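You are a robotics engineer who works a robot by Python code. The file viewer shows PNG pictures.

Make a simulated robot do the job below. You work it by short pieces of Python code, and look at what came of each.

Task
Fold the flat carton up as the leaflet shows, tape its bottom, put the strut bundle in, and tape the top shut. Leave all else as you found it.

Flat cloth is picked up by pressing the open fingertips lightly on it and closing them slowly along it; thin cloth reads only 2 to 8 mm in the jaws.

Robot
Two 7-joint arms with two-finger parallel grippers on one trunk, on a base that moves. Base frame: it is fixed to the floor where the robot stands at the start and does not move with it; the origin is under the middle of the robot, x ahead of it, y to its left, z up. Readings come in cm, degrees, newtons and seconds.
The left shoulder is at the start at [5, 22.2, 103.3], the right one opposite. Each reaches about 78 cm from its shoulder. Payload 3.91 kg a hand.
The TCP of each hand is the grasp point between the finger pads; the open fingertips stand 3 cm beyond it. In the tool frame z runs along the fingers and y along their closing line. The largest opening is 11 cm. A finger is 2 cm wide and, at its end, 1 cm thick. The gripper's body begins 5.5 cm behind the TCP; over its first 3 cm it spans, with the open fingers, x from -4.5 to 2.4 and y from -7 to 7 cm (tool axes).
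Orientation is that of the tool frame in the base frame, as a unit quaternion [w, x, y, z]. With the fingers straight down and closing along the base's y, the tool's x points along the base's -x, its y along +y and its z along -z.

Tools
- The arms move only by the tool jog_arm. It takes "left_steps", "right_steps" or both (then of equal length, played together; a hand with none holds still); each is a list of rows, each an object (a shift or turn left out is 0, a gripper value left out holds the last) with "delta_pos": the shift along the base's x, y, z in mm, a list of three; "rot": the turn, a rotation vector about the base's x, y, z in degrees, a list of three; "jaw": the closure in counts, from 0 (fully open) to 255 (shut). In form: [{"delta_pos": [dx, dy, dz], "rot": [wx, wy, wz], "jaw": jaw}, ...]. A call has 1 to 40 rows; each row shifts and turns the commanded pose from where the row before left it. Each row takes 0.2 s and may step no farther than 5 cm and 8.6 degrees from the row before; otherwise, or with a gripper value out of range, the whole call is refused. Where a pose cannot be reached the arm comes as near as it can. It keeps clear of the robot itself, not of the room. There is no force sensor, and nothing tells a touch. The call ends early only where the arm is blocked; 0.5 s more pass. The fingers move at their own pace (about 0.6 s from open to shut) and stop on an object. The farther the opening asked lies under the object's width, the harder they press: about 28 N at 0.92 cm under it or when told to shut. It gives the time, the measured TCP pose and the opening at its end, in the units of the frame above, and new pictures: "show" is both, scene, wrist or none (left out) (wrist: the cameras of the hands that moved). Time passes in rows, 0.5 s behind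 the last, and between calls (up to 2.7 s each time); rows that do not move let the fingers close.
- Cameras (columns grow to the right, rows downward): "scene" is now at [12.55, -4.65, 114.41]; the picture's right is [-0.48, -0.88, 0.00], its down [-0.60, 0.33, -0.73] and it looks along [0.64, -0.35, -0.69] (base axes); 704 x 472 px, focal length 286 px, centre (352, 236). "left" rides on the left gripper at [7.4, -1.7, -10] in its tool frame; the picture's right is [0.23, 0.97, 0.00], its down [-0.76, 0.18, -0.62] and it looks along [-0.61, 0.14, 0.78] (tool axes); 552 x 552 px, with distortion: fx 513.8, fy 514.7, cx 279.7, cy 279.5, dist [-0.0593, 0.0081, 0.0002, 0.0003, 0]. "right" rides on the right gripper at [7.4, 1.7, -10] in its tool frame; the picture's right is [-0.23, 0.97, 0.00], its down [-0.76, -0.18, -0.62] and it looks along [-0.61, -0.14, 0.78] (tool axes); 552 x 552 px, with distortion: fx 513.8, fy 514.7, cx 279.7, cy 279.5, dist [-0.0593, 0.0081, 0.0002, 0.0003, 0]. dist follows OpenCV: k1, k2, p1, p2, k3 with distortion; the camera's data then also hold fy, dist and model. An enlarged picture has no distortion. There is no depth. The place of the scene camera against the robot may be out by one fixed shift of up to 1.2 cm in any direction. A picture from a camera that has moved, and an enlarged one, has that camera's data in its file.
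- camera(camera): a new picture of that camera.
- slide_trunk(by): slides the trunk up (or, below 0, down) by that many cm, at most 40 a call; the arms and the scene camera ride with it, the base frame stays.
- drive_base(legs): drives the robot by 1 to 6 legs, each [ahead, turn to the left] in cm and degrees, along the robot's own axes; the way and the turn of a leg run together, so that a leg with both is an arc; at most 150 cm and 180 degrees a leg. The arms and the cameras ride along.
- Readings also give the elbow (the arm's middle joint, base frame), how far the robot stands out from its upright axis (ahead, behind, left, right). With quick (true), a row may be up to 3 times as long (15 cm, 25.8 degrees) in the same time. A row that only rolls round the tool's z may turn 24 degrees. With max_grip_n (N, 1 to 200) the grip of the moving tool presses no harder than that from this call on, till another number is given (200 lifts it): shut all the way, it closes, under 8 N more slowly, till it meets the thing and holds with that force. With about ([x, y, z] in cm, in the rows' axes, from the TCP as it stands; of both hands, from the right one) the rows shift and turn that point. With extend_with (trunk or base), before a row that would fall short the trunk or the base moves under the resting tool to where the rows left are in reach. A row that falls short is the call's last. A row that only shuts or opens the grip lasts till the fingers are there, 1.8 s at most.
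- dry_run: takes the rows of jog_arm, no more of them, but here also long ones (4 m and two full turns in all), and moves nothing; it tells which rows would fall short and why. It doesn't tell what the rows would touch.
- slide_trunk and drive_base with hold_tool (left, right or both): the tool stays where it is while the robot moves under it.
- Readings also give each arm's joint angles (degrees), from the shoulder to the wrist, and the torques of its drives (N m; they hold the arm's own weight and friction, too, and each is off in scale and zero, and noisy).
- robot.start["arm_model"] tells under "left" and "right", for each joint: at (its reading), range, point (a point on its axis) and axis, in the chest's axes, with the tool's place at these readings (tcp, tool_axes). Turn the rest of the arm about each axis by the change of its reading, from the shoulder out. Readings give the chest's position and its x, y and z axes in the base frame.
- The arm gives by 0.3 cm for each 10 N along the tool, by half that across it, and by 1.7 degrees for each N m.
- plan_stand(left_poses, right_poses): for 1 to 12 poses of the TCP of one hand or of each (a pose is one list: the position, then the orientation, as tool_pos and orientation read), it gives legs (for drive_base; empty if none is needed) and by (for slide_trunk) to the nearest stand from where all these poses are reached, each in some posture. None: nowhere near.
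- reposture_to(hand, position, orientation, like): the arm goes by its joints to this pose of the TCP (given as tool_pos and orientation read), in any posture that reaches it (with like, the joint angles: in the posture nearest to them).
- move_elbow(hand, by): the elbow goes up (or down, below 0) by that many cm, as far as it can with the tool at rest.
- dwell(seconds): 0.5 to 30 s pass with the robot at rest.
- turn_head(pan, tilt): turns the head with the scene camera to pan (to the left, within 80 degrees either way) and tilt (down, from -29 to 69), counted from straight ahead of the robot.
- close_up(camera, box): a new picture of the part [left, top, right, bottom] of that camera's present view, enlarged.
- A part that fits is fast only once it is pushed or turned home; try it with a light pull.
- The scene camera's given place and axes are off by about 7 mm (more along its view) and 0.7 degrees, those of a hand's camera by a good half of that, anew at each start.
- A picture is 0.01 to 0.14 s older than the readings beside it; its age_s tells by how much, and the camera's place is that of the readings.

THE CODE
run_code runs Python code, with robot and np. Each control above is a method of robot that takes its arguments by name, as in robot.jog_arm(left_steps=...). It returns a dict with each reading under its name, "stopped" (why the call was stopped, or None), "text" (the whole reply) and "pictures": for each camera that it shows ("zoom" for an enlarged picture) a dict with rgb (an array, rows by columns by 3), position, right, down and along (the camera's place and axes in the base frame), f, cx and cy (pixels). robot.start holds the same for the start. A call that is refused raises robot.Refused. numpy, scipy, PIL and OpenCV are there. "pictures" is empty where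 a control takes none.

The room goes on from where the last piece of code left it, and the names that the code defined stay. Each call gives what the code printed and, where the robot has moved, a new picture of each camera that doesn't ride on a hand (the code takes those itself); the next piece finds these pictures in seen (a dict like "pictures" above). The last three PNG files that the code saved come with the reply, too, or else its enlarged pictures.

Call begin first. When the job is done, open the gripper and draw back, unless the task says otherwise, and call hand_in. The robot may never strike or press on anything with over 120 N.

Request:
begin()

```text
The code runs in /workdir/runs/start0.
time_s: 0.0
left_tool_pos: [40.38, -1.79, 94.06]
left_orientation: [0.0, -0.001, 1.0, 0.0]
left_finger_gap: 10.97
left_joint angles: [98.5, 10.8, -81.7, 91.1, -81.3, 99.6, -98.3]
left_joint torques: [9.6, -0.13, 4.25, -0.37, 0.09, -0.05, -0.02]
left_elbow: [34.16, 25.77, 107.87]
right_tool_pos: [37.13, -44.59, 96.87]
right_orientation: [0.0, 0.0, 1.0, -0.001]
right_finger_gap: 11.01
right_joint angles: [-9.3, 110.8, 16.2, 99.2, 111.2, -92.6, 14.3]
right_joint torques: [5.97, 9.79, 5.52, -1.64, 0.04, -0.1, 0.06]
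right_elbow: [8.54, -49.82, 113.97]
trunk travel left (down, up): [-27.5, 20.7]
robot x, y, heading: [-0.05, 0.06, 0.1]
stands out: [44.8, 29.3, 31.5, 56.4]
chest position: [0.03, -0.12, 103.22]
chest axes: [[1.0, 0.0, 0.0], [0.0, 1.0, 0.0], [0.0, 0.0, 1.0]]
head pan, tilt: [-28.6, 43.3]
at 0 s; pictures: scene
```

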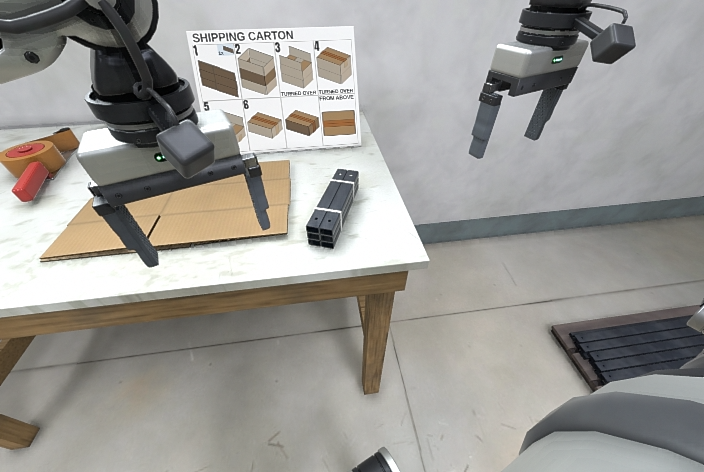

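```python
print(robot.start.keys())
print(robot.start['text'])
print(robot.start['arm_model'])
r=robot.close_up(camera='scene', box=[180,20,370,160])
print(r.keys())
for k,v in r['pictures'].items():
    print(k, {kk:(vv if kk!='rgb' else vv.shape) for kk,vv in v.items()})
```

```text
dict_keys(['stopped', 'text', 'time_s', 'left_tool_pos', 'left_orientation', 'left_finger_gap', 'left_joint angles', 'left_joint torques', 'left_elbow', 'right_tool_pos', 'right_orientation', 'right_finger_gap', 'right_joint angles', 'right_joint torques', 'right_elbow', 'trunk travel left (down, up)', 'robot x, y, heading', 'stands out', 'chest position', 'chest axes', 'head pan, tilt', 'pictures', 'arm_model'])
time_s: 0.0
left_tool_pos: [40.38, -1.79, 94.06]
left_orientation: [0.0, -0.001, 1.0, 0.0]
left_finger_gap: 10.97
left_joint angles: [98.5, 10.8, -81.7, 91.1, -81.3, 99.6, -98.3]
left_joint torques: [9.6, -0.13, 4.25, -0.37, 0.09, -0.05, -0.02]
left_elbow: [34.16, 25.77, 107.87]
right_tool_pos: [37.13, -44.59, 96.87]
right_orientation: [0.0, 0.0, 1.0, -0.001]
right_finger_gap: 11.01
right_joint angles: [-9.3, 110.8, 16.2, 99.2, 111.2, -92.6, 14.3]
right_joint torques: [5.97, 9.79, 5.52, -1.64, 0.04, -0.1, 0.06]
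right_elbow: [8.54, -49.82, 113.97]
trunk travel left (down, up): [-27.5, 20.7]
robot x, y, heading: [-0.05, 0.06, 0.1]
stands out: [44.8, 29.3, 31.5, 56.4]
chest position: [0.03, -0.12, 103.22]
chest axes: [[1.0, 0.0, 0.0], [0.0, 1.0, 0.0], [0.0, 0.0, 1.0]]
head pan, tilt: [-28.6, 43.3]
{'left': {'at': [98.49, 10.85, -81.69, 91.14, -81.34, 99.65, -98.33], 'range': [[-66.0, 170.0], [-23.0, 147.0], [-147.0, 147.0], [2.0, 144.0], [-164.0, 164.0], [-115.0, 115.0], [-172.0, 172.0]], 'point': [[5.0, 15.78, 0.0], [5.0, 22.22, 0.0], [13.67, 23.9, 1.29], [34.23, 25.88, 4.65], [37.5, 17.23, 6.49], [40.31, -1.87, 9.78], [40.31, -1.87, 4.28]], 'axis': [[0.0, -1.0, 0.0], [-0.1476, 0.0, 0.989], [-0.9714, -0.1882, -0.1449], [0.1729, -0.142, -0.9747], [-0.1434, 0.9754, -0.1675], [0.9894, 0.1455, -0.0002], [0.0002, 0.0, 1.0]], 'slides': [False, False, False, False, False, False, False], 'tcp': [40.31, -1.87, -9.22], 'tool_axes': [[-1.0, -0.0005, 0.0002], [-0.0005, 1.0, 0.0], [-0.0002, 0.0, -1.0]]}, 'right': {'at': [-9.29, 110.79, 16.18, 99.2, 111.24, -92.56, 14.3], 'range': [[-66.0, 170.0], [-23.0, 147.0], [-147.0, 147.0], [2.0, 144.0], [-164.0, 164.0], [-115.0, 115.0], [-172.0, 172.0]], 'point': [[5.0, -15.78, 0.0], [5.0, -22.22, 0.0], [5.51, -30.57, 3.13], [8.68, -49.85, 10.63], [18.04, -49.39, 11.77], [36.99, -44.55, 12.64], [36.99, -44.55, 7.14]], 'axis': [[0.0, -1.0, 0.0], [-0.9869, 0.0, 0.1614], [0.0573, -0.9349, 0.3503], [-0.1301, 0.3409, 0.9311], [0.968, 0.247, 0.0448], [0.2473, -0.9689, 0.0002], [0.0001, -0.0001, -1.0]], 'slides': [False, False, False, False, False, False, False], 'tcp': [36.99, -44.55, -6.36], 'tool_axes': [[-1.0, -0.0002, -0.0001], [-0.0002, 1.0, -0.0001], [0.0001, -0.0001, -1.0]]}}
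dict_keys(['stopped', 'text', '3.37 times; it has an f, cx and cy of its own', 'pictures'])
zoom {'position': array([ 12.55,  -4.65, 114.41]), 'right': array([-0.4779, -0.8784,  0.    ]), 'down': array([-0.6024,  0.3278, -0.7278]), 'along': array([ 0.6393, -0.3478, -0.6858]), 'f': 965.6, 'cx': 611.6, 'cy': 728.2, 'age_s': 0.031, 'rgb': (472, 704, 3)}
at 0 s; pictures: 002_zoom.png
```

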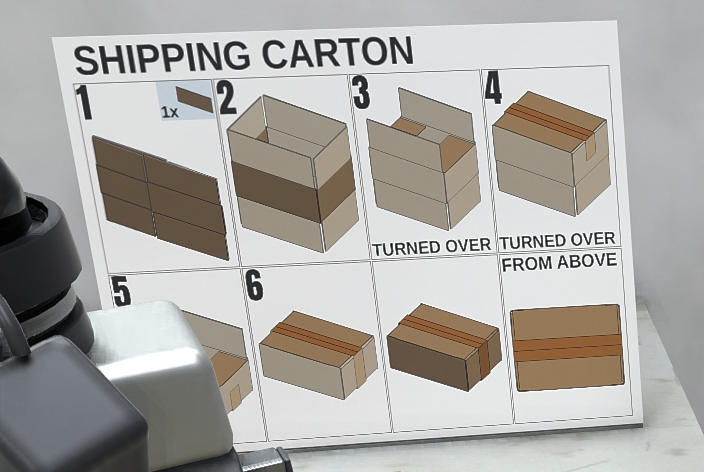

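```python
from PIL import Image
import cv2
def save(p,name):
    Image.fromarray(p['rgb']).save(name)
r=robot.jog_arm(left_steps=[{"delta_pos":[-5,45,10]}]*10)
print(r['text'])
r=robot.turn_head(pan=0,tilt=40)
print(r['text'])
save(r['pictures']['scene'],'a.png')
S0=r['pictures']['scene']
print({k:v for k,v in S0.items() if k!='rgb'})
```

```text
time_s: 3.2
left_tool_pos: [35.65, 42.97, 104.42]
left_orientation: [0.0, -0.001, 1.0, 0.0]
left_finger_gap: 10.97
left_joint angles: [146.5, 75.4, -117.9, 96.5, -73.3, 115.4, -158.5]
left_joint torques: [5.45, -8.94, 3.68, -1.28, 0.05, -0.03, 0.04]
left_elbow: [10.82, 50.38, 110.79]
right_tool_pos: [37.14, -44.59, 96.86]
right_orientation: [0.0, 0.0, 1.0, -0.001]
right_finger_gap: 11.01
right_joint angles: [-9.3, 110.7, 16.1, 99.3, 111.1, -92.5, 14.3]
right_joint torques: [6.04, 9.95, 5.52, -1.64, 0.04, -0.09, 0.06]
right_elbow: [8.73, -49.72, 113.95]
left joints allow a turn about the tool's z of: [10.0, -330.0]
trunk travel left (down, up): [-27.5, 20.7]
robot x, y, heading: [-0.05, 0.06, 0.1]
stands out: [41.5, 29.3, 56.7, 56.4]
chest position: [0.01, 0.01, 103.42]
chest axes: [[1.0, 0.0, -0.0001], [0.0, 1.0, 0.0], [0.0001, 0.0, 1.0]]
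head pan, tilt: [-28.6, 43.3]
time_s: 4.5
left_tool_pos: [35.64, 42.98, 104.41]
left_orientation: [0.0, -0.001, 1.0, 0.0]
left_finger_gap: 10.97
left_joint angles: [146.5, 75.4, -117.9, 96.5, -73.3, 115.4, -158.5]
left_joint torques: [5.39, -8.41, 3.62, -0.93, 0.03, 0.02, 0.0]
left_elbow: [10.82, 50.38, 110.79]
right_tool_pos: [37.13, -44.59, 96.87]
right_orientation: [0.0, 0.0, 1.0, -0.001]
right_finger_gap: 11.01
right_joint angles: [-9.3, 110.7, 16.1, 99.3, 111.1, -92.5, 14.3]
right_joint torques: [5.87, 9.69, 5.57, -1.64, 0.03, -0.09, 0.06]
right_elbow: [8.73, -49.72, 113.95]
trunk travel left (down, up): [-27.5, 20.7]
robot x, y, heading: [-0.05, 0.06, 0.1]
stands out: [41.5, 29.3, 56.7, 56.4]
chest position: [0.01, 0.01, 103.42]
chest axes: [[1.0, 0.0, 0.0], [0.0, 1.0, 0.0], [0.0, 0.0, 1.0]]
head pan, tilt: [0.1, 40.1]
{'position': array([1.4040e+01, 1.0000e-02, 1.1507e+02]), 'right': array([ 0.001, -1.   ,  0.   ]), 'down': array([-6.436e-01, -7.000e-04, -7.653e-01]), 'along': array([ 0.7653,  0.0008, -0.6436]), 'f': 286.4, 'cx': 352.0, 'cy': 236.0, 'age_s': 0.031}
at 5 s; pictures: scene, a.png
```

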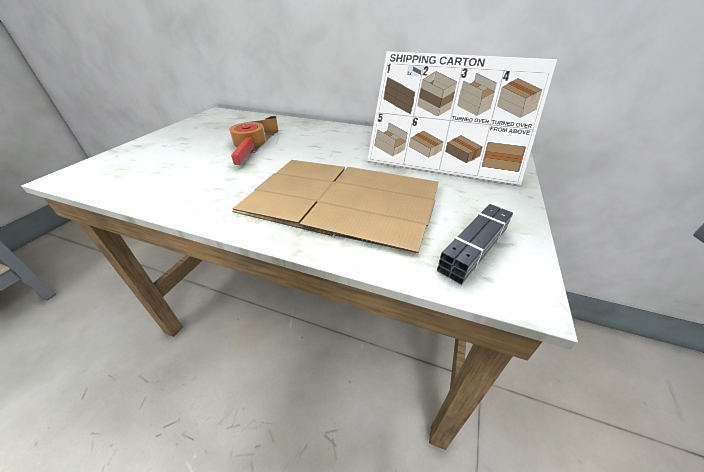

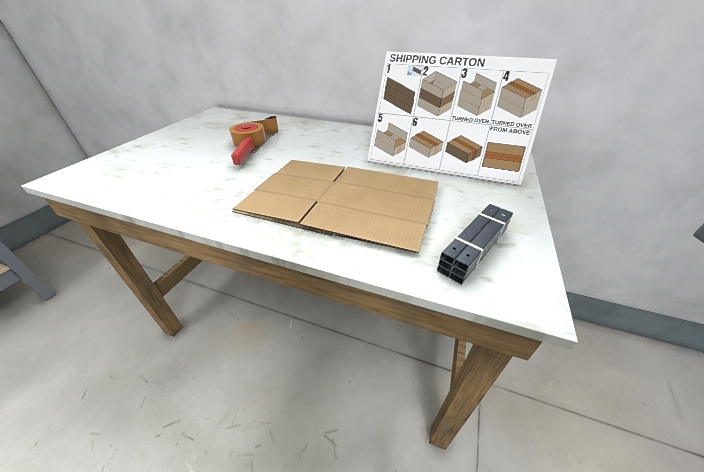

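```python
r=robot.close_up(camera='scene', box=[360,45,565,190]); save(r['pictures']['zoom'],'a.png')
r=robot.close_up(camera='scene', box=[200,100,305,175]); save(r['pictures']['zoom'],'b.png')
r=robot.close_up(camera='scene', box=[220,140,450,270]); save(r['pictures']['zoom'],'c.png')
```

```text
at 5 s; pictures: a.png, b.png, c.png
```

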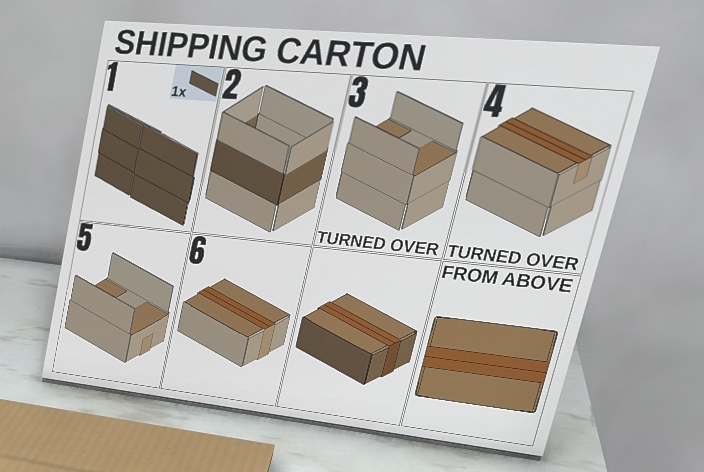

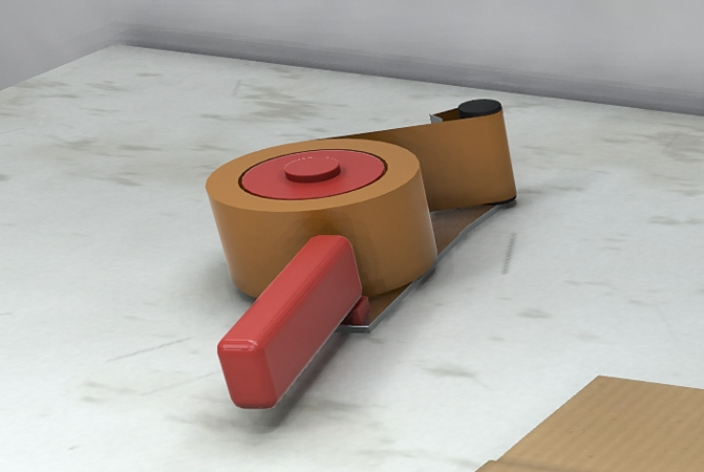

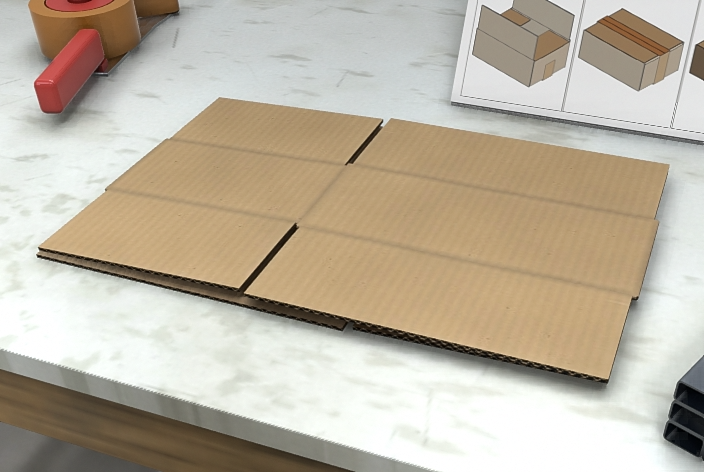

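```python
from scipy.spatial.transform import Rotation as Rot
np.set_printoptions(precision=2,suppress=True,linewidth=150)
def ray(p,u,v):
    f=p['f'] if 'f' in p else p['fx']; fy=p.get('fy',f)
    if p.get('dist') is not None:
        K=np.array([[f,0,p['cx']],[0,fy,p['cy']],[0,0,1]])
        x,y=cv2.undistortPoints(np.array([[[u,v]]],float),K,np.array(p['dist'],float))[0,0]
    else:
        x,y=(u-p['cx'])/f,(v-p['cy'])/fy
    d=x*np.array(p['right'])+y*np.array(p['down'])+np.array(p['along'])
    return np.array(p['position'],float),d/np.linalg.norm(d)
def hit(p,u,v,z):
    o,d=ray(p,u,v); return o+d*(z-o[2])/d[2]
def hitpl(p,u,v,p0,n):
    o,d=ray(p,u,v); n=np.array(n,float); return o+d*((np.array(p0)-o)@n)/(d@n)
def tri(*obs):
    A=np.zeros((3,3));b=np.zeros(3);rs=[]
    for p,u,v in obs:
        o,d=ray(p,u,v);M=np.eye(3)-np.outer(d,d);A+=M;b+=M@o;rs.append((o,M))
    x=np.linalg.solve(A,b)
    return x,[round(float(np.linalg.norm(M@(x-o))),2) for o,M in rs]
def proj(p,X):
    X=np.array(X,float)-np.array(p['position'])
    c=np.array([X@np.array(p['right']),X@np.array(p['down']),X@np.array(p['along'])])
    f=p['f'];fy=p.get('fy',f)
    x,y=c[0]/c[2],c[1]/c[2]
    if p.get('dist') is not None:
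        k1,k2,p1,p2,k3=p['dist'];r2=x*x+y*y;s=1+k1*r2+k2*r2*r2+k3*r2**3
        x,y=x*s+2*p1*x*y+p2*(r2+2*x*x),y*s+p1*(r2+2*y*y)+2*p2*x*y
    return np.array([f*x+p['cx'],fy*y+p['cy']])
print(hit(S0,440,448,0),hit(S0,172,336,0))
for z in (70,72,74,76):
    print(z,[hit(S0,*uv,z)[:2] for uv in [(22,186),(577,342),(217,107)]])
    print('  carton',[hit(S0,*uv,z+1)[:2] for uv in [(233,209),(419,251),(438,181),(292,160)]])
pl=robot.camera(camera='left')['pictures']['left'];save(pl,'a.png')
print({k:v for k,v in pl.items() if k!='rgb'})
pr=robot.camera(camera='right')['pictures']['right'];save(pr,'b.png')
r=robot.slide_trunk(by=18)
S1=robot.camera(camera='scene')['pictures']['scene'];save(S1,'c.png')
print(r['text'])
```

```text
[ 41.54 -29.18   0.  ] [82.26 79.48 -0.  ]
70 [array([ 91.5 , 101.92]), array([ 39.71, -38.17]), array([173.08,  71.26])]
  carton [array([77.71, 32.12]), array([ 61.21, -15.02]), array([ 92.95, -26.55]), array([107.67,  21.07])]
72 [array([88.06, 97.4 ]), array([ 38.57, -36.47]), array([166.02,  68.09])]
  carton [array([74.82, 30.66]), array([ 59.07, -14.34]), array([ 89.36, -25.35]), array([103.42,  20.11])]
74 [array([84.63, 92.87]), array([ 37.43, -34.78]), array([158.97,  64.93])]
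  carton [array([71.93, 29.21]), array([ 56.93, -13.66]), array([ 85.78, -24.14]), array([99.17, 19.16])]
76 [array([81.19, 88.35]), array([ 36.29, -33.08]), array([151.91,  61.77])]
  carton [array([69.04, 27.75]), array([ 54.79, -12.97]), array([ 82.2 , -22.94]), array([94.92, 18.2 ])]
{'position': array([ 28.13,  41.14, 114.59]), 'right': array([-0.23,  0.97, -0.  ]), 'down': array([0.76, 0.18, 0.62]), 'along': array([ 0.61,  0.14, -0.78]), 'f': 513.8, 'cx': 279.7, 'cy': 279.5, 'fy': 514.7, 'dist': array([-0.06,  0.01,  0.  ,  0.  ,  0.  ]), 'model': 'radial', 'age_s': 0.03}
time_s: 7.4
left_tool_pos: [35.48, 42.85, 122.32]
left_orientation: [0.0, -0.001, 1.0, 0.0]
left_finger_gap: 10.97
left_joint angles: [148.3, 74.8, -119.8, 96.2, -72.7, 115.2, -158.7]
left_joint torques: [5.86, -9.39, 4.18, -1.59, 0.07, 0.14, 0.01]
left_elbow: [10.93, 50.71, 128.72]
right_tool_pos: [36.98, -44.68, 114.94]
right_orientation: [0.0, 0.0, 1.0, -0.001]
right_finger_gap: 11.01
right_joint angles: [-9.1, 111.1, 16.0, 99.1, 111.5, -92.6, 14.2]
right_joint torques: [6.34, 10.15, 5.74, -1.95, 0.12, -0.17, 0.02]
right_elbow: [8.59, -49.97, 131.93]
trunk travel left (down, up): [-45.5, 2.7]
robot x, y, heading: [-0.05, 0.06, 0.1]
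stands out: [41.5, 29.3, 56.6, 56.3]
chest position: [0.04, 0.0, 121.11]
chest axes: [[1.0, 0.0, -0.0001], [0.0, 1.0, 0.0], [0.0001, 0.0, 1.0]]
head pan, tilt: [0.1, 40.1]
at 7 s; pictures: scene, a.png, b.png, c.png
```

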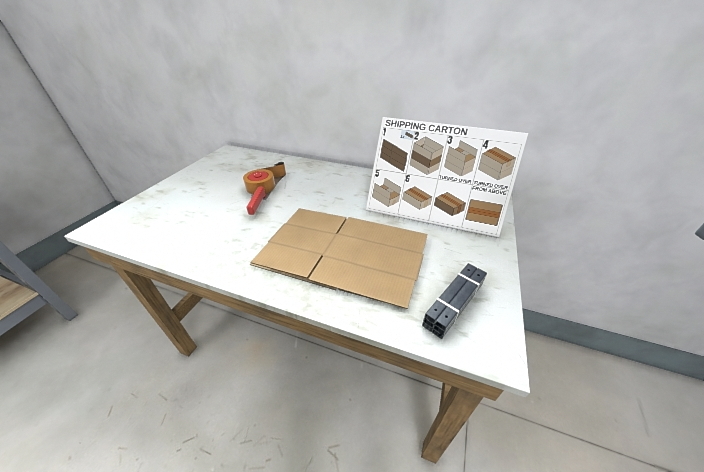

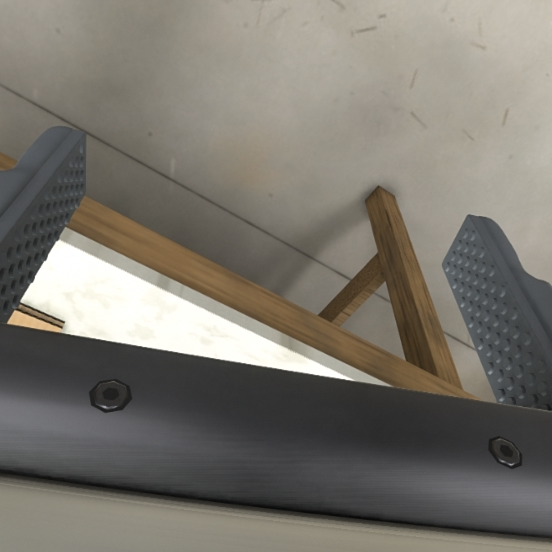

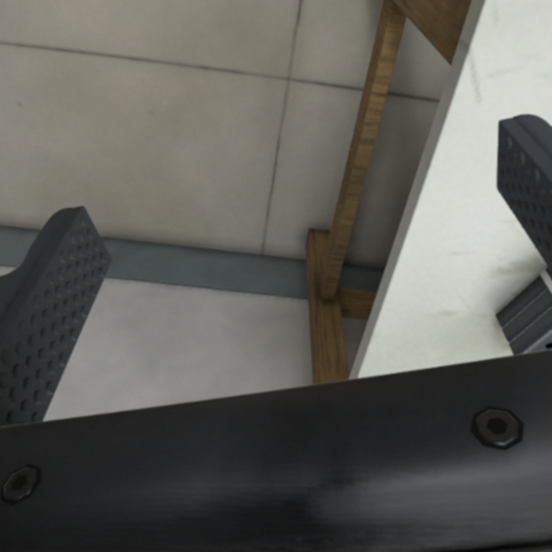

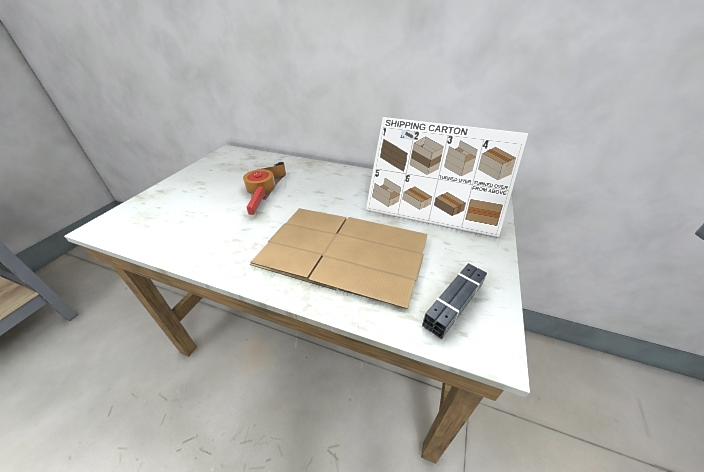

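```python
for n,a,b in [('tFL',(22,186),(66,237)),('tFR',(577,342),(529,392)),('tBL',(217,107),(228,144)),('cFL',(233,209),(251,263)),('cFR',(419,251),(408,308)),('cBR',(438,181),(427,233)),('cBL',(292,160),(299,208))]:
    print(n,tri((S0,*a),(S1,*b)))
```

```text
tFL (array([80.14, 86.86, 76.64]), [0.07, 0.07])
tFR (array([ 36.23, -32.97,  76.13]), [0.01, 0.01])
tBL (array([154.24,  62.74,  75.35]), [0.07, 0.07])
cFL (array([68.51, 27.42, 77.39]), [0.06, 0.06])
cFR (array([ 53.45, -12.62,  78.24]), [0.07, 0.07])
cBR (array([ 81.04, -22.58,  77.65]), [0.03, 0.03])
cBL (array([95.88, 18.41, 76.55]), [0.01, 0.01])
at 7 s; pictures: none, as the robot has not moved
```

```python
r=robot.turn_head(pan=70,tilt=45); save(r['pictures']['scene'],'a.png')
r=robot.turn_head(pan=-70,tilt=45); save(r['pictures']['scene'],'b.png')
r=robot.turn_head(pan=0,tilt=69)
```

```text
at 14 s; pictures: scene, a.png, b.png
```

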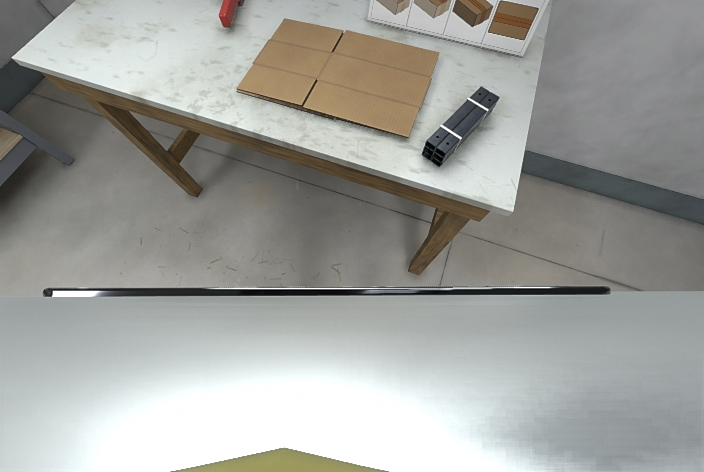

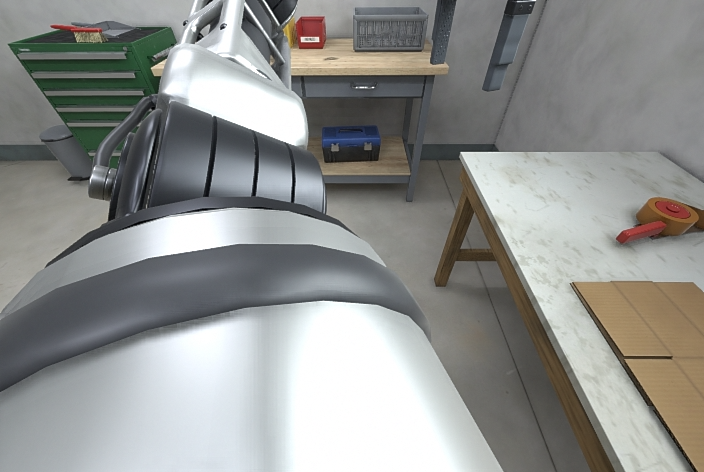

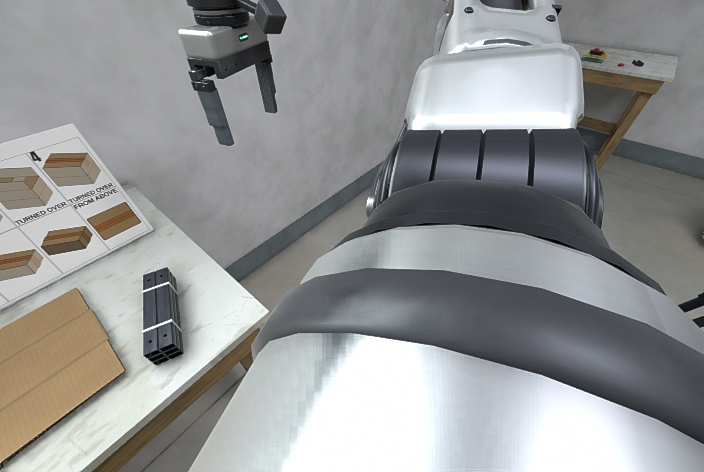

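```python
r=robot.turn_head(pan=0,tilt=45)
r=robot.drive_base(legs=[[0,48],[32.3,0],[0,-68.2]])
print(r['text']); S2=r['pictures']['scene']
```

```text
time_s: 22.3
left_tool_pos: [69.05, 52.39, 122.41]
left_orientation: [0.0, 0.17, 0.985, 0.0]
left_finger_gap: 10.97
left_joint angles: [148.1, 74.7, -119.6, 96.0, -72.7, 115.2, -158.7]
left_joint torques: [5.52, -8.24, 3.66, -0.81, 0.02, -0.04, -0.03]
left_elbow: [48.16, 67.7, 128.8]
right_tool_pos: [40.95, -30.5, 114.97]
right_orientation: [0.0, 0.17, 0.985, -0.001]
right_finger_gap: 11.01
right_joint angles: [-8.8, 111.0, 15.9, 99.1, 111.5, -92.7, 14.1]
right_joint torques: [5.41, 10.14, 5.56, -1.78, 0.05, -0.08, 0.07]
right_elbow: [12.44, -25.8, 131.79]
trunk travel left (down, up): [-45.3, 2.9]
robot x, y, heading: [21.5, 24.05, -19.4]
stands out: [41.4, 29.3, 56.6, 56.3]
chest position: [21.18, 24.12, 121.14]
chest axes: [[0.9417, -0.3363, 0.0], [0.3363, 0.9417, -0.0001], [0.0001, 0.0001, 1.0]]
head pan, tilt: [-0.1, 45.0]
at 22 s; pictures: scene
```

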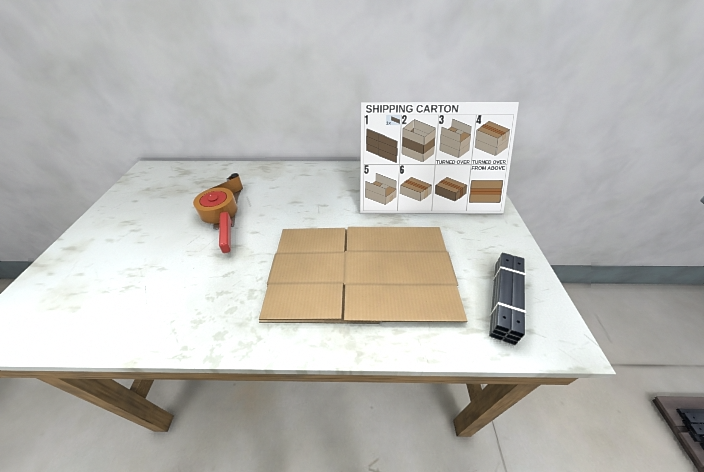

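```python
a=hit(S2,2,367,76);b=hit(S2,614,372,76);print(a,b,np.degrees(np.arctan2(-(a-b)[0],(a-b)[1])))
TH=-20.0
RW=Rot.from_euler('z',TH,degrees=True).as_matrix()
def toW(p): return RW.T@np.array(p,float)
def picW(p):
    q=dict(p)
    for k in('position','right','down','along'): q[k]=toW(p[k])
    return q
ST={}
def upd(r):
    for k,v in r.items():
        if k not in('pictures','text'): ST[k]=v
    return r
upd(r)
def pose(h):
    q=ST[h+'_orientation']
    return toW(ST[h+'_tool_pos']), RW.T@Rot.from_quat([q[1],q[2],q[3],q[0]]).as_matrix()
def cam(c,name=None):
    p=picW(robot.camera(camera=c)['pictures'][c])
    if name: save(p,name)
    return p
def zoom(c,box,name=None):
    p=picW(robot.close_up(camera=c,box=[int(x) for x in box])['pictures']['zoom'])
    if name: save(p,name)
    return p
S0w,S1w,S2w=picW(S0),picW(S1),picW(S2)
print(S2w['position'])
for n,a,b,c in [('cFL',(233,209),(251,263),(259,319)),('cFR',(419,251),(408,308),(467,320)),('cBR',(438,181),(427,233),(439,227)),('cBL',(292,160),(299,208),(282,229)),('tFR',(577,342),(529,392),(614,373))]:
    print(n,tri((S0w,*a),(S1w,*b),(S2w,*c)))
Z1=zoom('scene',[250,215,480,335],'a.png')
Z2=zoom('scene',[160,165,290,260],'b.png')
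Z3=zoom('scene',[450,245,570,355],'c.png')
```

```text
[75.96 74.81 76.  ] [ 36.19 -33.54  76.  ] -20.156152081924798
[ 25.28  29.85 131.94]
cFL (array([55.36, 49.54, 77.04]), [0.09, 0.08, 0.07])
cFR (array([54.76,  6.41, 78.07]), [0.1, 0.09, 0.11])
cBR (array([82.45,  6.45, 78.52]), [0.12, 0.18, 0.09])
cBL (array([83.05, 49.63, 77.  ]), [0.04, 0.12, 0.09])
tFR (array([ 45.04, -18.41,  76.58]), [0.09, 0.03, 0.09])
at 22 s; pictures: a.png, b.png, c.png
```

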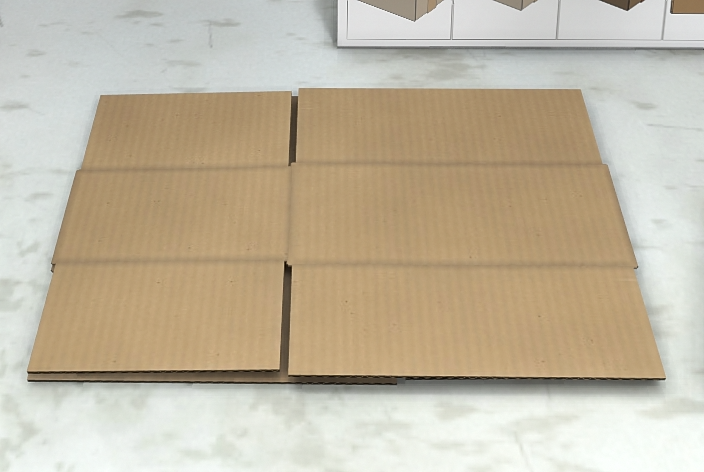

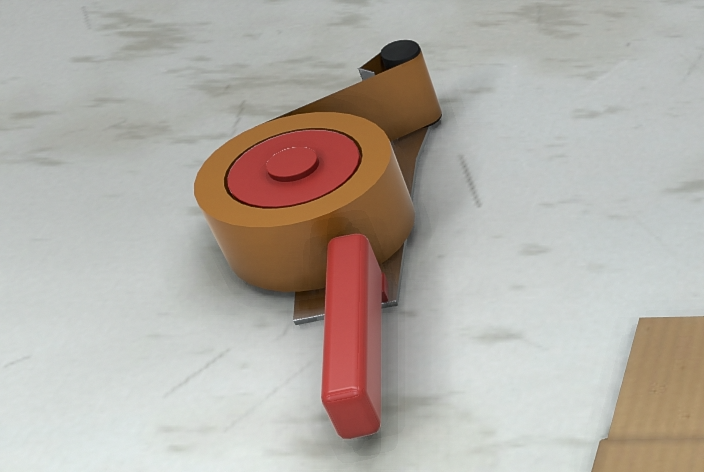

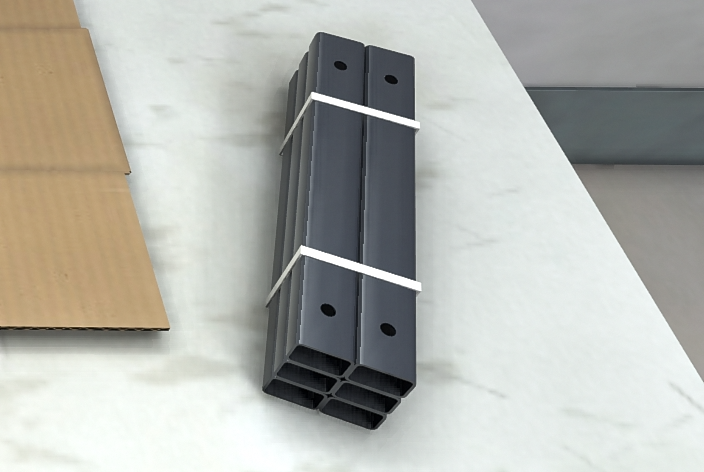

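```python
AM=robot.start['arm_model']
def _rot(ax,a):
    x,y,z=ax;c=np.cos(a);s=np.sin(a);C=1-c
    return np.array([[c+x*x*C,x*y*C-z*s,x*z*C+y*s],[y*x*C+z*s,c+y*y*C,y*z*C-x*s],[z*x*C-y*s,z*y*C+x*s,c+z*z*C]])
AMP={h:dict(at=np.array(AM[h]['at']),pt=np.array(AM[h]['point']),ax=np.array(AM[h]['axis'])/np.linalg.norm(AM[h]['axis'],axis=1)[:,None],
   tcp=np.array(AM[h]['tcp']),R=np.array(AM[h]['tool_axes']).T,rg=np.array(AM[h]['range'])) for h in('left','right')}
def fk(h,q,full=False):
    m=AMP[h];R=np.eye(3);t=np.zeros(3);pts=[];axs=[]
    for i in range(7):
        pts.append(R@m['pt'][i]+t);axs.append(R@m['ax'][i])
        Ri=_rot(m['ax'][i],np.radians(q[i]-m['at'][i]));ti=m['pt'][i]-Ri@m['pt'][i]
        t=R@ti+t;R=R@Ri
    if full: return R@m['tcp']+t,R@m['R'],np.array(pts),np.array(axs)
    return R@m['tcp']+t,R@m['R']
def chest():
    return toW(ST['chest position']), RW.T@np.array(ST['chest axes']).T
def ik(h,p,R,q0,ch=None,it=60,ctr=0.02):
    cp,cR=ch if ch is not None else chest()
    p=cR.T@(np.array(p)-cp);R=cR.T@R;q=np.array(q0,float);rg=AMP[h]['rg'];mid=rg.mean(1);hw=(rg[:,1]-rg[:,0])/2
    for k in range(it):
        pc,Rc,pts,axs=fk(h,q,True)
        e=np.r_[p-pc,20*Rot.from_matrix(R@Rc.T).as_rotvec()]
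        J=np.vstack([np.cross(axs,pc-pts).T,20*axs.T])
        Jp=J.T@np.linalg.inv(J@J.T+1.0*np.eye(6))
        u=(q-mid)/hw
        dq=Jp@e+(np.eye(7)-Jp@J)@(-ctr*np.sign(u)*np.abs(u)**7*10)*(k<it-8)
        dq=np.degrees(dq);dq*=min(1,20/max(1e-9,np.abs(dq).max()))
        q=np.clip(q+dq,rg[:,0]+1,rg[:,1]-1)
    pc,Rc=fk(h,q)
    return q,np.linalg.norm(p-pc),np.degrees(np.linalg.norm(Rot.from_matrix(R@Rc.T).as_rotvec()))
def margin(h,q):
    rg=AMP[h]['rg'];return np.minimum(q-rg[:,0],rg[:,1]-q).min()
rng=np.random.default_rng(0)
def ik_all(h,p,R,ch=None,n=12):
    rg=AMP[h]['rg'];out=[]
    for k in range(n):
        q,e,a=ik(h,p,R,rg[:,0]+(0.15+0.7*rng.random(7))*(rg[:,1]-rg[:,0]),ch)
        if e<0.3 and a<1.5 and all(np.abs(q-o).max()>25 for o in out): out.append(q)
    return sorted(out,key=lambda q:-margin(h,q))
def elbow(h,q,ch=None):
    cp,cR=ch if ch is not None else chest()
    return cp+cR@fk(h,q,True)[2][3]
for h in('left','right'):
    cp,cR=chest();p,R=fk(h,ST[h+'_joint angles']);print(cp+cR@p,pose(h)[0],np.degrees(Rot.from_matrix(cR@R@pose(h)[1].T).magnitude()))
print(chest())
def Rzx(z,x):
    z=np.array(z,float);z/=np.linalg.norm(z);x=np.array(x,float);x=x-z*(x@z);x/=np.linalg.norm(x)
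    return np.column_stack([x,np.cross(z,x),z])
def RV(*v): return Rot.from_rotvec(np.radians(v)).as_matrix()
def Rx(a): return RV(a,0,0)
def Ry(a): return RV(0,a,0)
def Rz(a): return RV(0,0,a)
DOWN=Rzx([0,0,-1],[-1,0,0])
def jaw(gap): return int(np.clip(round(255*(1-gap/11.0)),0,255))
def status():
    for h in('left','right'):
        p,R=pose(h);print(h,'p',p,'z',R[:,2],'x',R[:,0],'gap',ST[h+'_finger_gap'],'q',np.round(ST[h+'_joint angles']).astype(int),'tq',np.array(ST[h+'_joint torques']))
    print('t',ST['time_s'],'chest',chest()[0],'stopped',ST.get('stopped'))
def quatB(R):
    q=Rot.from_matrix(RW@R).as_quat();return [float(q[3]),float(q[0]),float(q[1]),float(q[2])]
def densify(start,wps,step,ang):
    # start {h:(p,R)}, wps list of {h:(p,R[,gap])}; returns {h:[rows]}
    hs=list(start.keys());cur=dict(start);rows={h:[] for h in hs}
    for w in wps:
        n=w.get('n',1);st=w.get('step',step);an=w.get('ang',ang);tg={}
        for h in hs:
            t=w.get(h);
            p=cur[h][0] if t is None or t[0] is None else np.array(t[0],float)
            R=cur[h][1] if t is None or t[1] is None else t[1]
            g=None if t is None or len(t)<3 else t[2]
            rv=np.degrees(Rot.from_matrix(R@cur[h][1].T).as_rotvec());d=p-cur[h][0]
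            tg[h]=(p,R,g,d,rv);n=max(n,int(np.ceil(np.linalg.norm(d)/st-1e-6)),int(np.ceil(np.linalg.norm(rv)/an-1e-6)))
        for h in hs:
            p,R,g,d,rv=tg[h]
            for i in range(n):
                row={'delta_pos':[float(x) for x in RW@d*10/n],'rot':[float(x) for x in RW@rv/n]}
                if g is not None: row['jaw']=jaw(g)
                rows[h].append(row)
            cur[h]=(p,R)
    return rows,cur
def go(wps,step=3.0,ang=7.0,dry=False,verbose=True,start=None,**kw):
    if isinstance(wps,dict): wps=[wps]
    hs=[h for h in('left','right') if any(h in w for w in wps)]
    st={h:pose(h) for h in hs}
    if start: st.update(start)
    rows,cur=densify(st,wps,step,ang);N=len(rows[hs[0]])
    if dry:
        if N>40: rows,cur=densify(st,[{k:v for k,v in w.items() if k in('left','right')} for w in wps],100,90)
        r=robot.dry_run(**{h+'_steps':rows[h] for h in hs});print(r['text']);return r
    ok=True
    for i in range(0,N,40):
        r=upd(robot.jog_arm(**{h+'_steps':rows[h][i:i+40] for h in hs},**kw))
        global LAST;LAST=r
        if r['stopped']: print('STOPPED:',r['stopped']);ok=False;break
    if verbose:
        for h in hs:
            p,R=pose(h);print(h,'p',p,'err',p-cur[h][0],'aerr %.1f'%np.degrees(Rot.from_matrix(R@cur[h][1].T).magnitude()),'gap',ST[h+'_finger_gap'],'q',np.round(ST[h+'_joint angles']).astype(int))
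    return ok
def repost(h,p,R,like=None):
    kw={} if like is None else {'like':[float(x) for x in like]}
    r=upd(robot.reposture_to(hand=h,position=[float(x) for x in RW@np.array(p,float)],orientation=quatB(R),**kw))
    pp,RR=pose(h);print(h,pp,np.round(ST[h+'_joint angles']).astype(int),r['stopped']);return r
def trunk(by,**kw):
    r=upd(robot.slide_trunk(by=by,**kw));print('chest',chest()[0],r['stopped']);return r
def head(pan,tilt):
    r=upd(robot.turn_head(pan=pan,tilt=tilt));return picW(r['pictures']['scene'])
status()
```

```text
[ 47.    73.   122.49] [ 46.97  72.85 122.41] 0.09294767160905561
[ 48.86 -14.45 115.02] [ 48.91 -14.65 114.97] 0.11799497448255793
(array([ 11.65,  29.91, 121.14]), array([[ 1.  , -0.01,  0.  ],
       [ 0.01,  1.  ,  0.  ],
       [ 0.  , -0.  ,  1.  ]]))
left p [ 46.97  72.85 122.41] z [ 0.  0. -1.] x [-1.   -0.01  0.  ] gap 10.97 q [ 148   75 -120   96  -73  115 -159] tq [ 5.52 -8.24  3.66 -0.81  0.02 -0.04 -0.03]
right p [ 48.91 -14.65 114.97] z [ 0. -0. -1.] x [-1.   -0.01 -0.  ] gap 11.01 q [ -9 111  16  99 112 -93  14] tq [ 5.41 10.14  5.56 -1.78  0.05 -0.08  0.07]
t 22.3 chest [ 11.65  29.91 121.14] stopped None
at 22 s; pictures: none, as the robot has not moved
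```

```python
for n,uv,z in [('hub',(292,160),82.3),('roller',(400,50),81.8),('hend',(343,395),80.5),('hstart',(349,238),80.5),('blade',(360,68),81.7)]:
    print(n,hit(Z2,*uv,z))
for n,uv,z in [('bFL',(297,346),81.5),('bFR',(416,381),81.5),('bBL',(318,32),81.5),('bBR',(415,56),81.5),('bFLb',(263,392),76.2),('bFRb',(378,430),76.2)]:
    print(n,hit(Z3,*uv,z))
print('leaflet',hit(S2w,359,213,76.2),hit(S2w,505,213,76.2))
CAMT={'left':(np.array([7.4,-1.7,-10]),np.array([-0.61,0.14,0.78])),'right':(np.array([7.4,1.7,-10]),np.array([-0.61,-0.14,0.78]))}
def lookpose(h,target,R,dist,v=150):
    # tcp position such that target appears near row v of the picture at distance dist
    c,al=CAMT[h];s=1 if h=='left' else -1
    dn=np.array([-0.76,0.18*s,-0.62]);d=al+dn*(v-279.5)/514.7;d/=np.linalg.norm(d)
    return np.array(target,float)-R@(c+d*dist)
print(lookpose('left',[90,68,80],DOWN,35))
```

```text
hub [90.33 69.63 82.3 ]
roller [102.41  67.16  81.8 ]
hend [73.63 61.88 80.5 ]
hstart [85.62 65.42 80.5 ]
blade [100.53  69.14  81.7 ]
bFL [51.84  2.43 81.5 ]
bFR [50.23 -2.15 81.5 ]
bBL [70.46 -5.29 81.5 ]
bBR [68.75 -9.89 81.5 ]
bFLb [52.27  1.99 76.2 ]
bFRb [50.44 -2.73 76.2 ]
leaflet [90.82 28.08 76.2 ] [ 91.05 -15.64  76.2 ]
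[ 83.17  66.48 101.81]
at 22 s; pictures: none, as the robot has not moved
```

```python
R=Rz(110)@Ry(-20)@DOWN
go({'right':([42,-20,115],R)},dry=True)
go({'right':([42,-20,115],R)})
P=cam('right','a.png')
```

```text
every row is in reach
right p [ 41.99 -20.07 114.89] err [-0.01 -0.07 -0.11] aerr 0.2 gap 11.01 q [  19  108  -15   87  125 -104 -114]
at 26 s; pictures: scene, a.png
```

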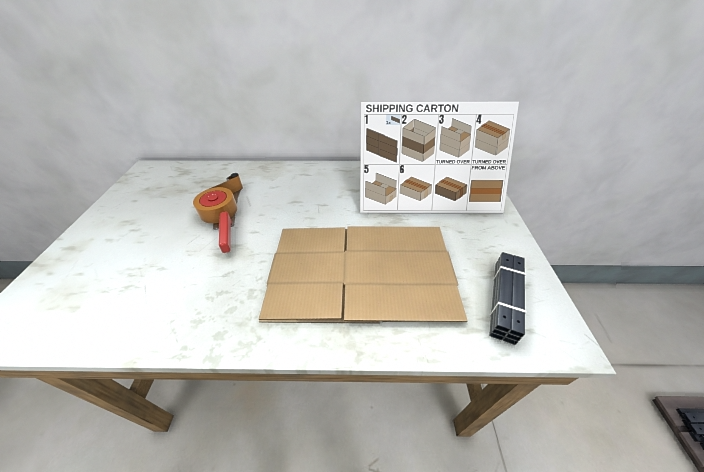

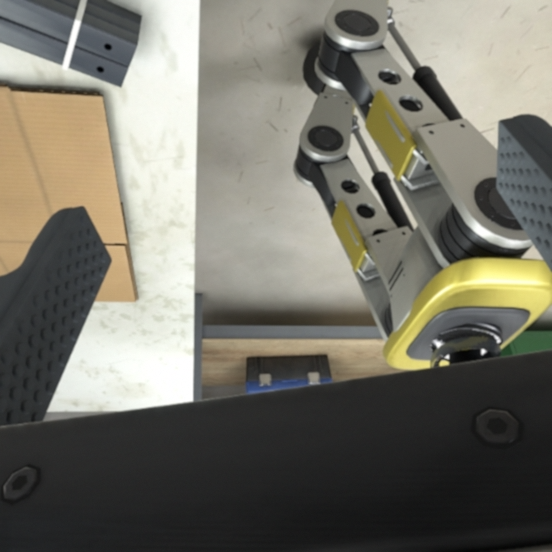

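```python
print(hitpl(P,384,355,[0,42,0],[0,1,0]),hitpl(P,440,268,[0,18,0],[0,1,0]),hitpl(P,368,120,[0,18,0],[0,1,0]),hit(P,303,70,10))
go({'right':([45,-12,112],DOWN)})
r=upd(robot.drive_base(legs=[[8,0]]));print(r['text'])
S3=picW(r['pictures']['scene']);print(chest())
```

```text
[14.85 42.   90.41] [15.3  18.   89.64] [19.81 18.   63.84] [18.49 48.35 10.  ]
right p [ 44.89 -11.64 111.9 ] err [-0.11  0.36 -0.1 ] aerr 0.5 gap 11.01 q [  3 132 -14 114 128 -67  10]
time_s: 31.3
left_tool_pos: [76.66, 49.66, 122.43]
left_orientation: [0.0, 0.17, 0.985, 0.0]
left_finger_gap: 10.97
left_joint angles: [148.1, 74.8, -119.6, 96.0, -72.7, 115.2, -158.7]
left_joint torques: [5.44, -8.4, 3.85, -0.92, 0.05, 0.01, -0.05]
left_elbow: [56.11, 65.44, 128.85]
right_tool_pos: [45.75, -29.09, 111.92]
right_orientation: [0.0, 0.175, 0.985, -0.001]
right_finger_gap: 11.01
right_joint angles: [2.7, 132.3, -13.6, 113.6, 127.7, -67.3, 10.0]
right_joint torques: [4.68, 8.41, 4.29, -2.9, 0.03, -0.12, 0.06]
right_elbow: [19.35, -22.77, 140.72]
trunk travel left (down, up): [-45.3, 2.9]
robot x, y, heading: [28.99, 21.25, -19.6]
stands out: [40.2, 29.3, 56.6, 51.2]
chest position: [28.66, 21.34, 121.22]
chest axes: [[0.9417, -0.3366, -0.0007], [0.3366, 0.9417, 0.0], [0.0006, -0.0002, 1.0]]
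head pan, tilt: [-0.1, 45.0]
(array([ 19.63,  29.86, 121.22]), array([[ 1.  , -0.01,  0.  ],
       [ 0.01,  1.  ,  0.  ],
       [-0.  ,  0.  ,  1.  ]]))
at 31 s; pictures: scene
```

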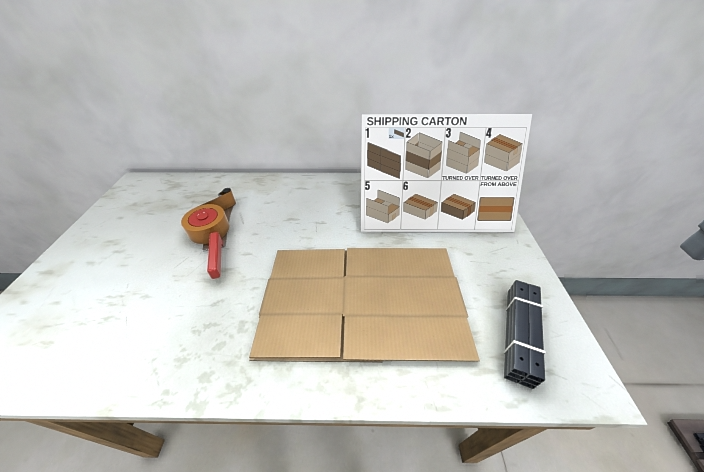

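```python
trunk(-6)
R=Ry(-10)@DOWN
print(R[:,2])
p=lookpose('left',[92,68,80],R,38,v=150);print(p)
for q in ik_all('left',p,R,n=25): print(np.round(q),margin('left',q),elbow('left',q))
go({'left':(p,R)},dry=True)
```

```text
chest [ 19.71  29.79 115.1 ] None
[ 0.17  0.   -0.98]
[ 79.81  66.21 102.77]
[ 99.  41. -95.  53.  93. -85.  12.] 29.840564965462534 [ 48.03  70.09 118.82]
[  78.   35.  -45.   53.   55. -103.    7.] 12.038414844063226 [ 49.55  67.9  111.3 ]
[ 96. -11.  87.  53. -85. -89. -42.] 11.849568279327581 [ 54.03  48.41 118.15]
[ 76.  -1.  37.  53. 144. 109. 149.] 5.692436525572376 [ 53.83  53.1  109.35]
[  97.   41.  -89.   53.  -91.   87. -168.] 3.780830688469024 [ 48.14  70.12 117.84]
[-65. 145.  47.  53. 122. -72.   7.] 1.1580929964234343 [ 47.87  68.08 124.57]
[  70.   15.    3.   53.    6. -114.  -13.] 1.0876991477640559 [ 52.18  60.13 107.19]
every row is in reach
at 33 s; pictures: scene
```

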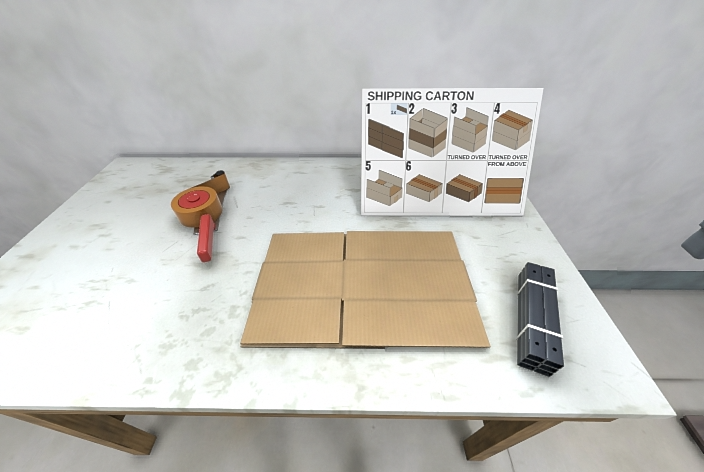

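```python
repost('left',[70,68,108],R,like=[99,50,-95,70,93,-85,12])
go({'left':(p,R)})
G1=cam('left','a.png')
```

```text
left [ 70.02  68.06 108.05] [105  61 -90  83  92 -95  22] None
left p [ 79.63  66.14 102.79] err [-0.18 -0.06  0.02] aerr 0.3 gap 10.97 q [ 97  41 -90  53  89 -88  12]
at 40 s; pictures: scene, a.png
```

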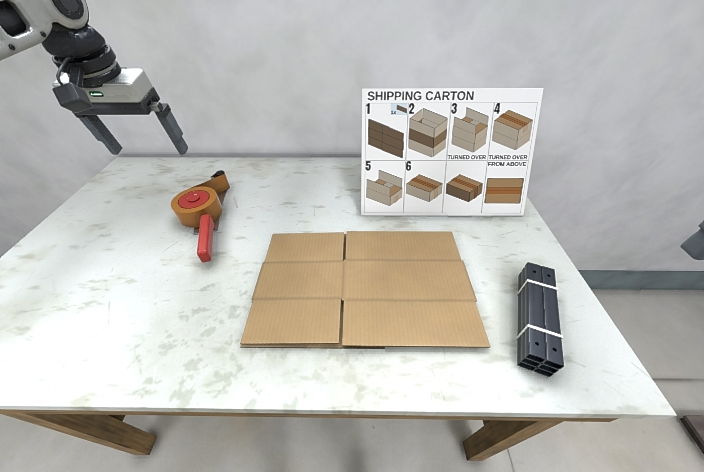

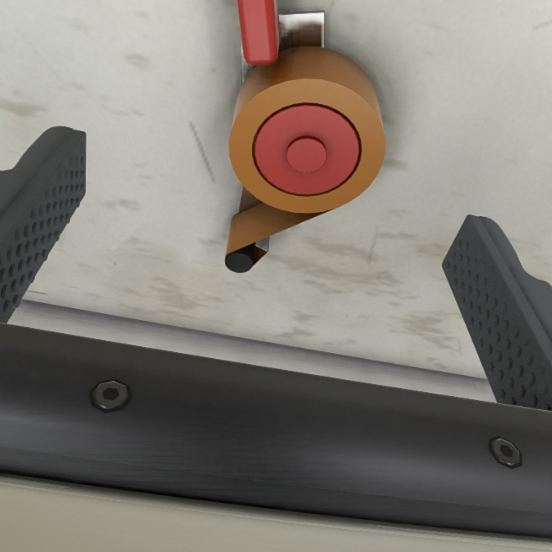

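```python
G1z=zoom('left',[200,180,320,300],'b.png')
UPC=Rzx([0,0,-1],[1,0,0])
R=Ry(-35)@UPC
p=lookpose('left',[93,68,80],R,34,v=180);print(p,R[:,2])
sol=ik_all('left',p,R,n=25)
for q in sol: print(np.round(q),margin('left',q),elbow('left',q))
```

```text
[ 88.1   69.82 101.07] [ 0.57  0.   -0.82]
[  96.   40. -101.   45.  -85.   53.    5.] 43.34946756451262 [ 48.35  69.94 117.19]
[  81.   39.  -63.   45. -112.   65.    3.] 43.33358944297386 [ 48.67  69.4  112.32]
[ 81.  -1.  62.  45. -42. -75. 140.] 21.692941220002123 [ 54.13  53.31 111.32]
[ 85.  -3.  73.  45. 129.  72. -43.] 20.085130024761703 [ 54.32  52.61 112.99]
[ 96.  -4. 102.  45. 103.  61. -49.] 19.49983895413435 [ 54.26  52.35 117.98]
[ 96.  -4. 101.  45. -76. -62. 132.] 19.42416164444395 [ 54.28  52.32 117.82]
[ 69.  12.  18.  45.  -0. -82. 158.] 14.178264509110619 [ 52.28  59.18 106.69]
at 40 s; pictures: b.png
```

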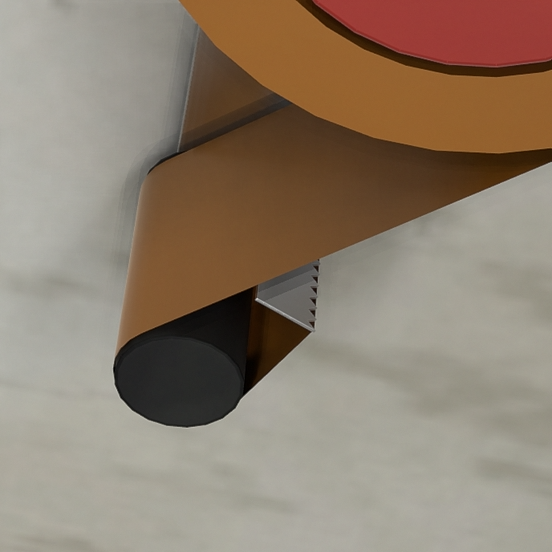

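```python
repost('left',p+np.array([-8,0,6]),R,like=sol[0])
go({'left':(p,R)})
G2=cam('left','a.png')
```

```text
left [ 80.11  69.77 107.01] [  90   58  -74   76 -104   71   18] None
left p [ 88.17  69.95 101.17] err [0.07 0.13 0.1 ] aerr 0.3 gap 10.97 q [  86   40  -75   44 -104   62    4]
at 46 s; pictures: scene, a.png
```

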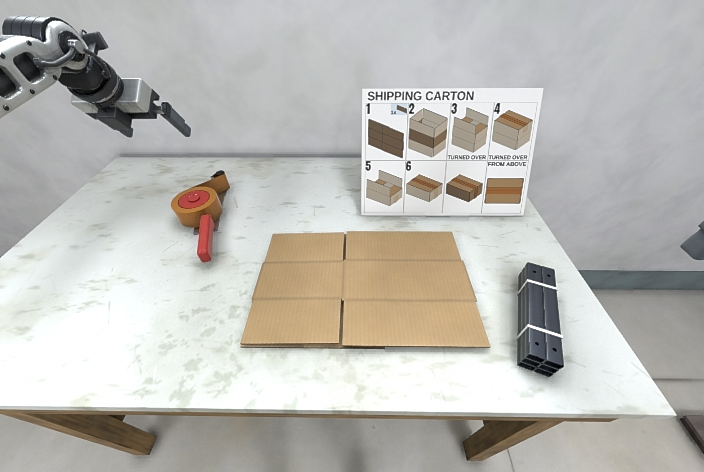

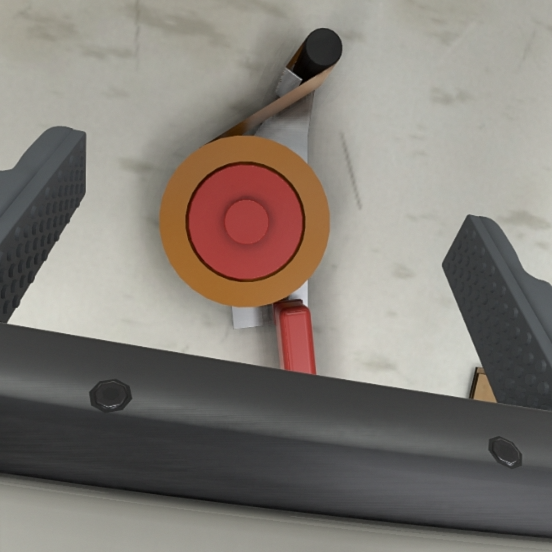

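```python
G2z=zoom('left',[250,10,370,130],'b.png')
go({'left':(p+np.array([-9,-2,0]),R)})
G3=cam('left','a.png')
print('hub',tri((G1,306,154),(G2,246,222),(Z2,292,160)))
print('roller',tri((G1z,179,381),(G2,323,47),(Z2,400,50)))
```

```text
left p [ 78.98  67.58 101.14] err [-0.12 -0.24  0.07] aerr 0.5 gap 10.97 q [  82   60  -76   84 -109   65   26]
hub (array([90.06, 69.74, 82.28]), [0.14, 0.22, 0.26])
roller (array([101.69,  67.09,  82.09]), [0.02, 0.27, 0.26])
at 48 s; pictures: scene, b.png, a.png
```

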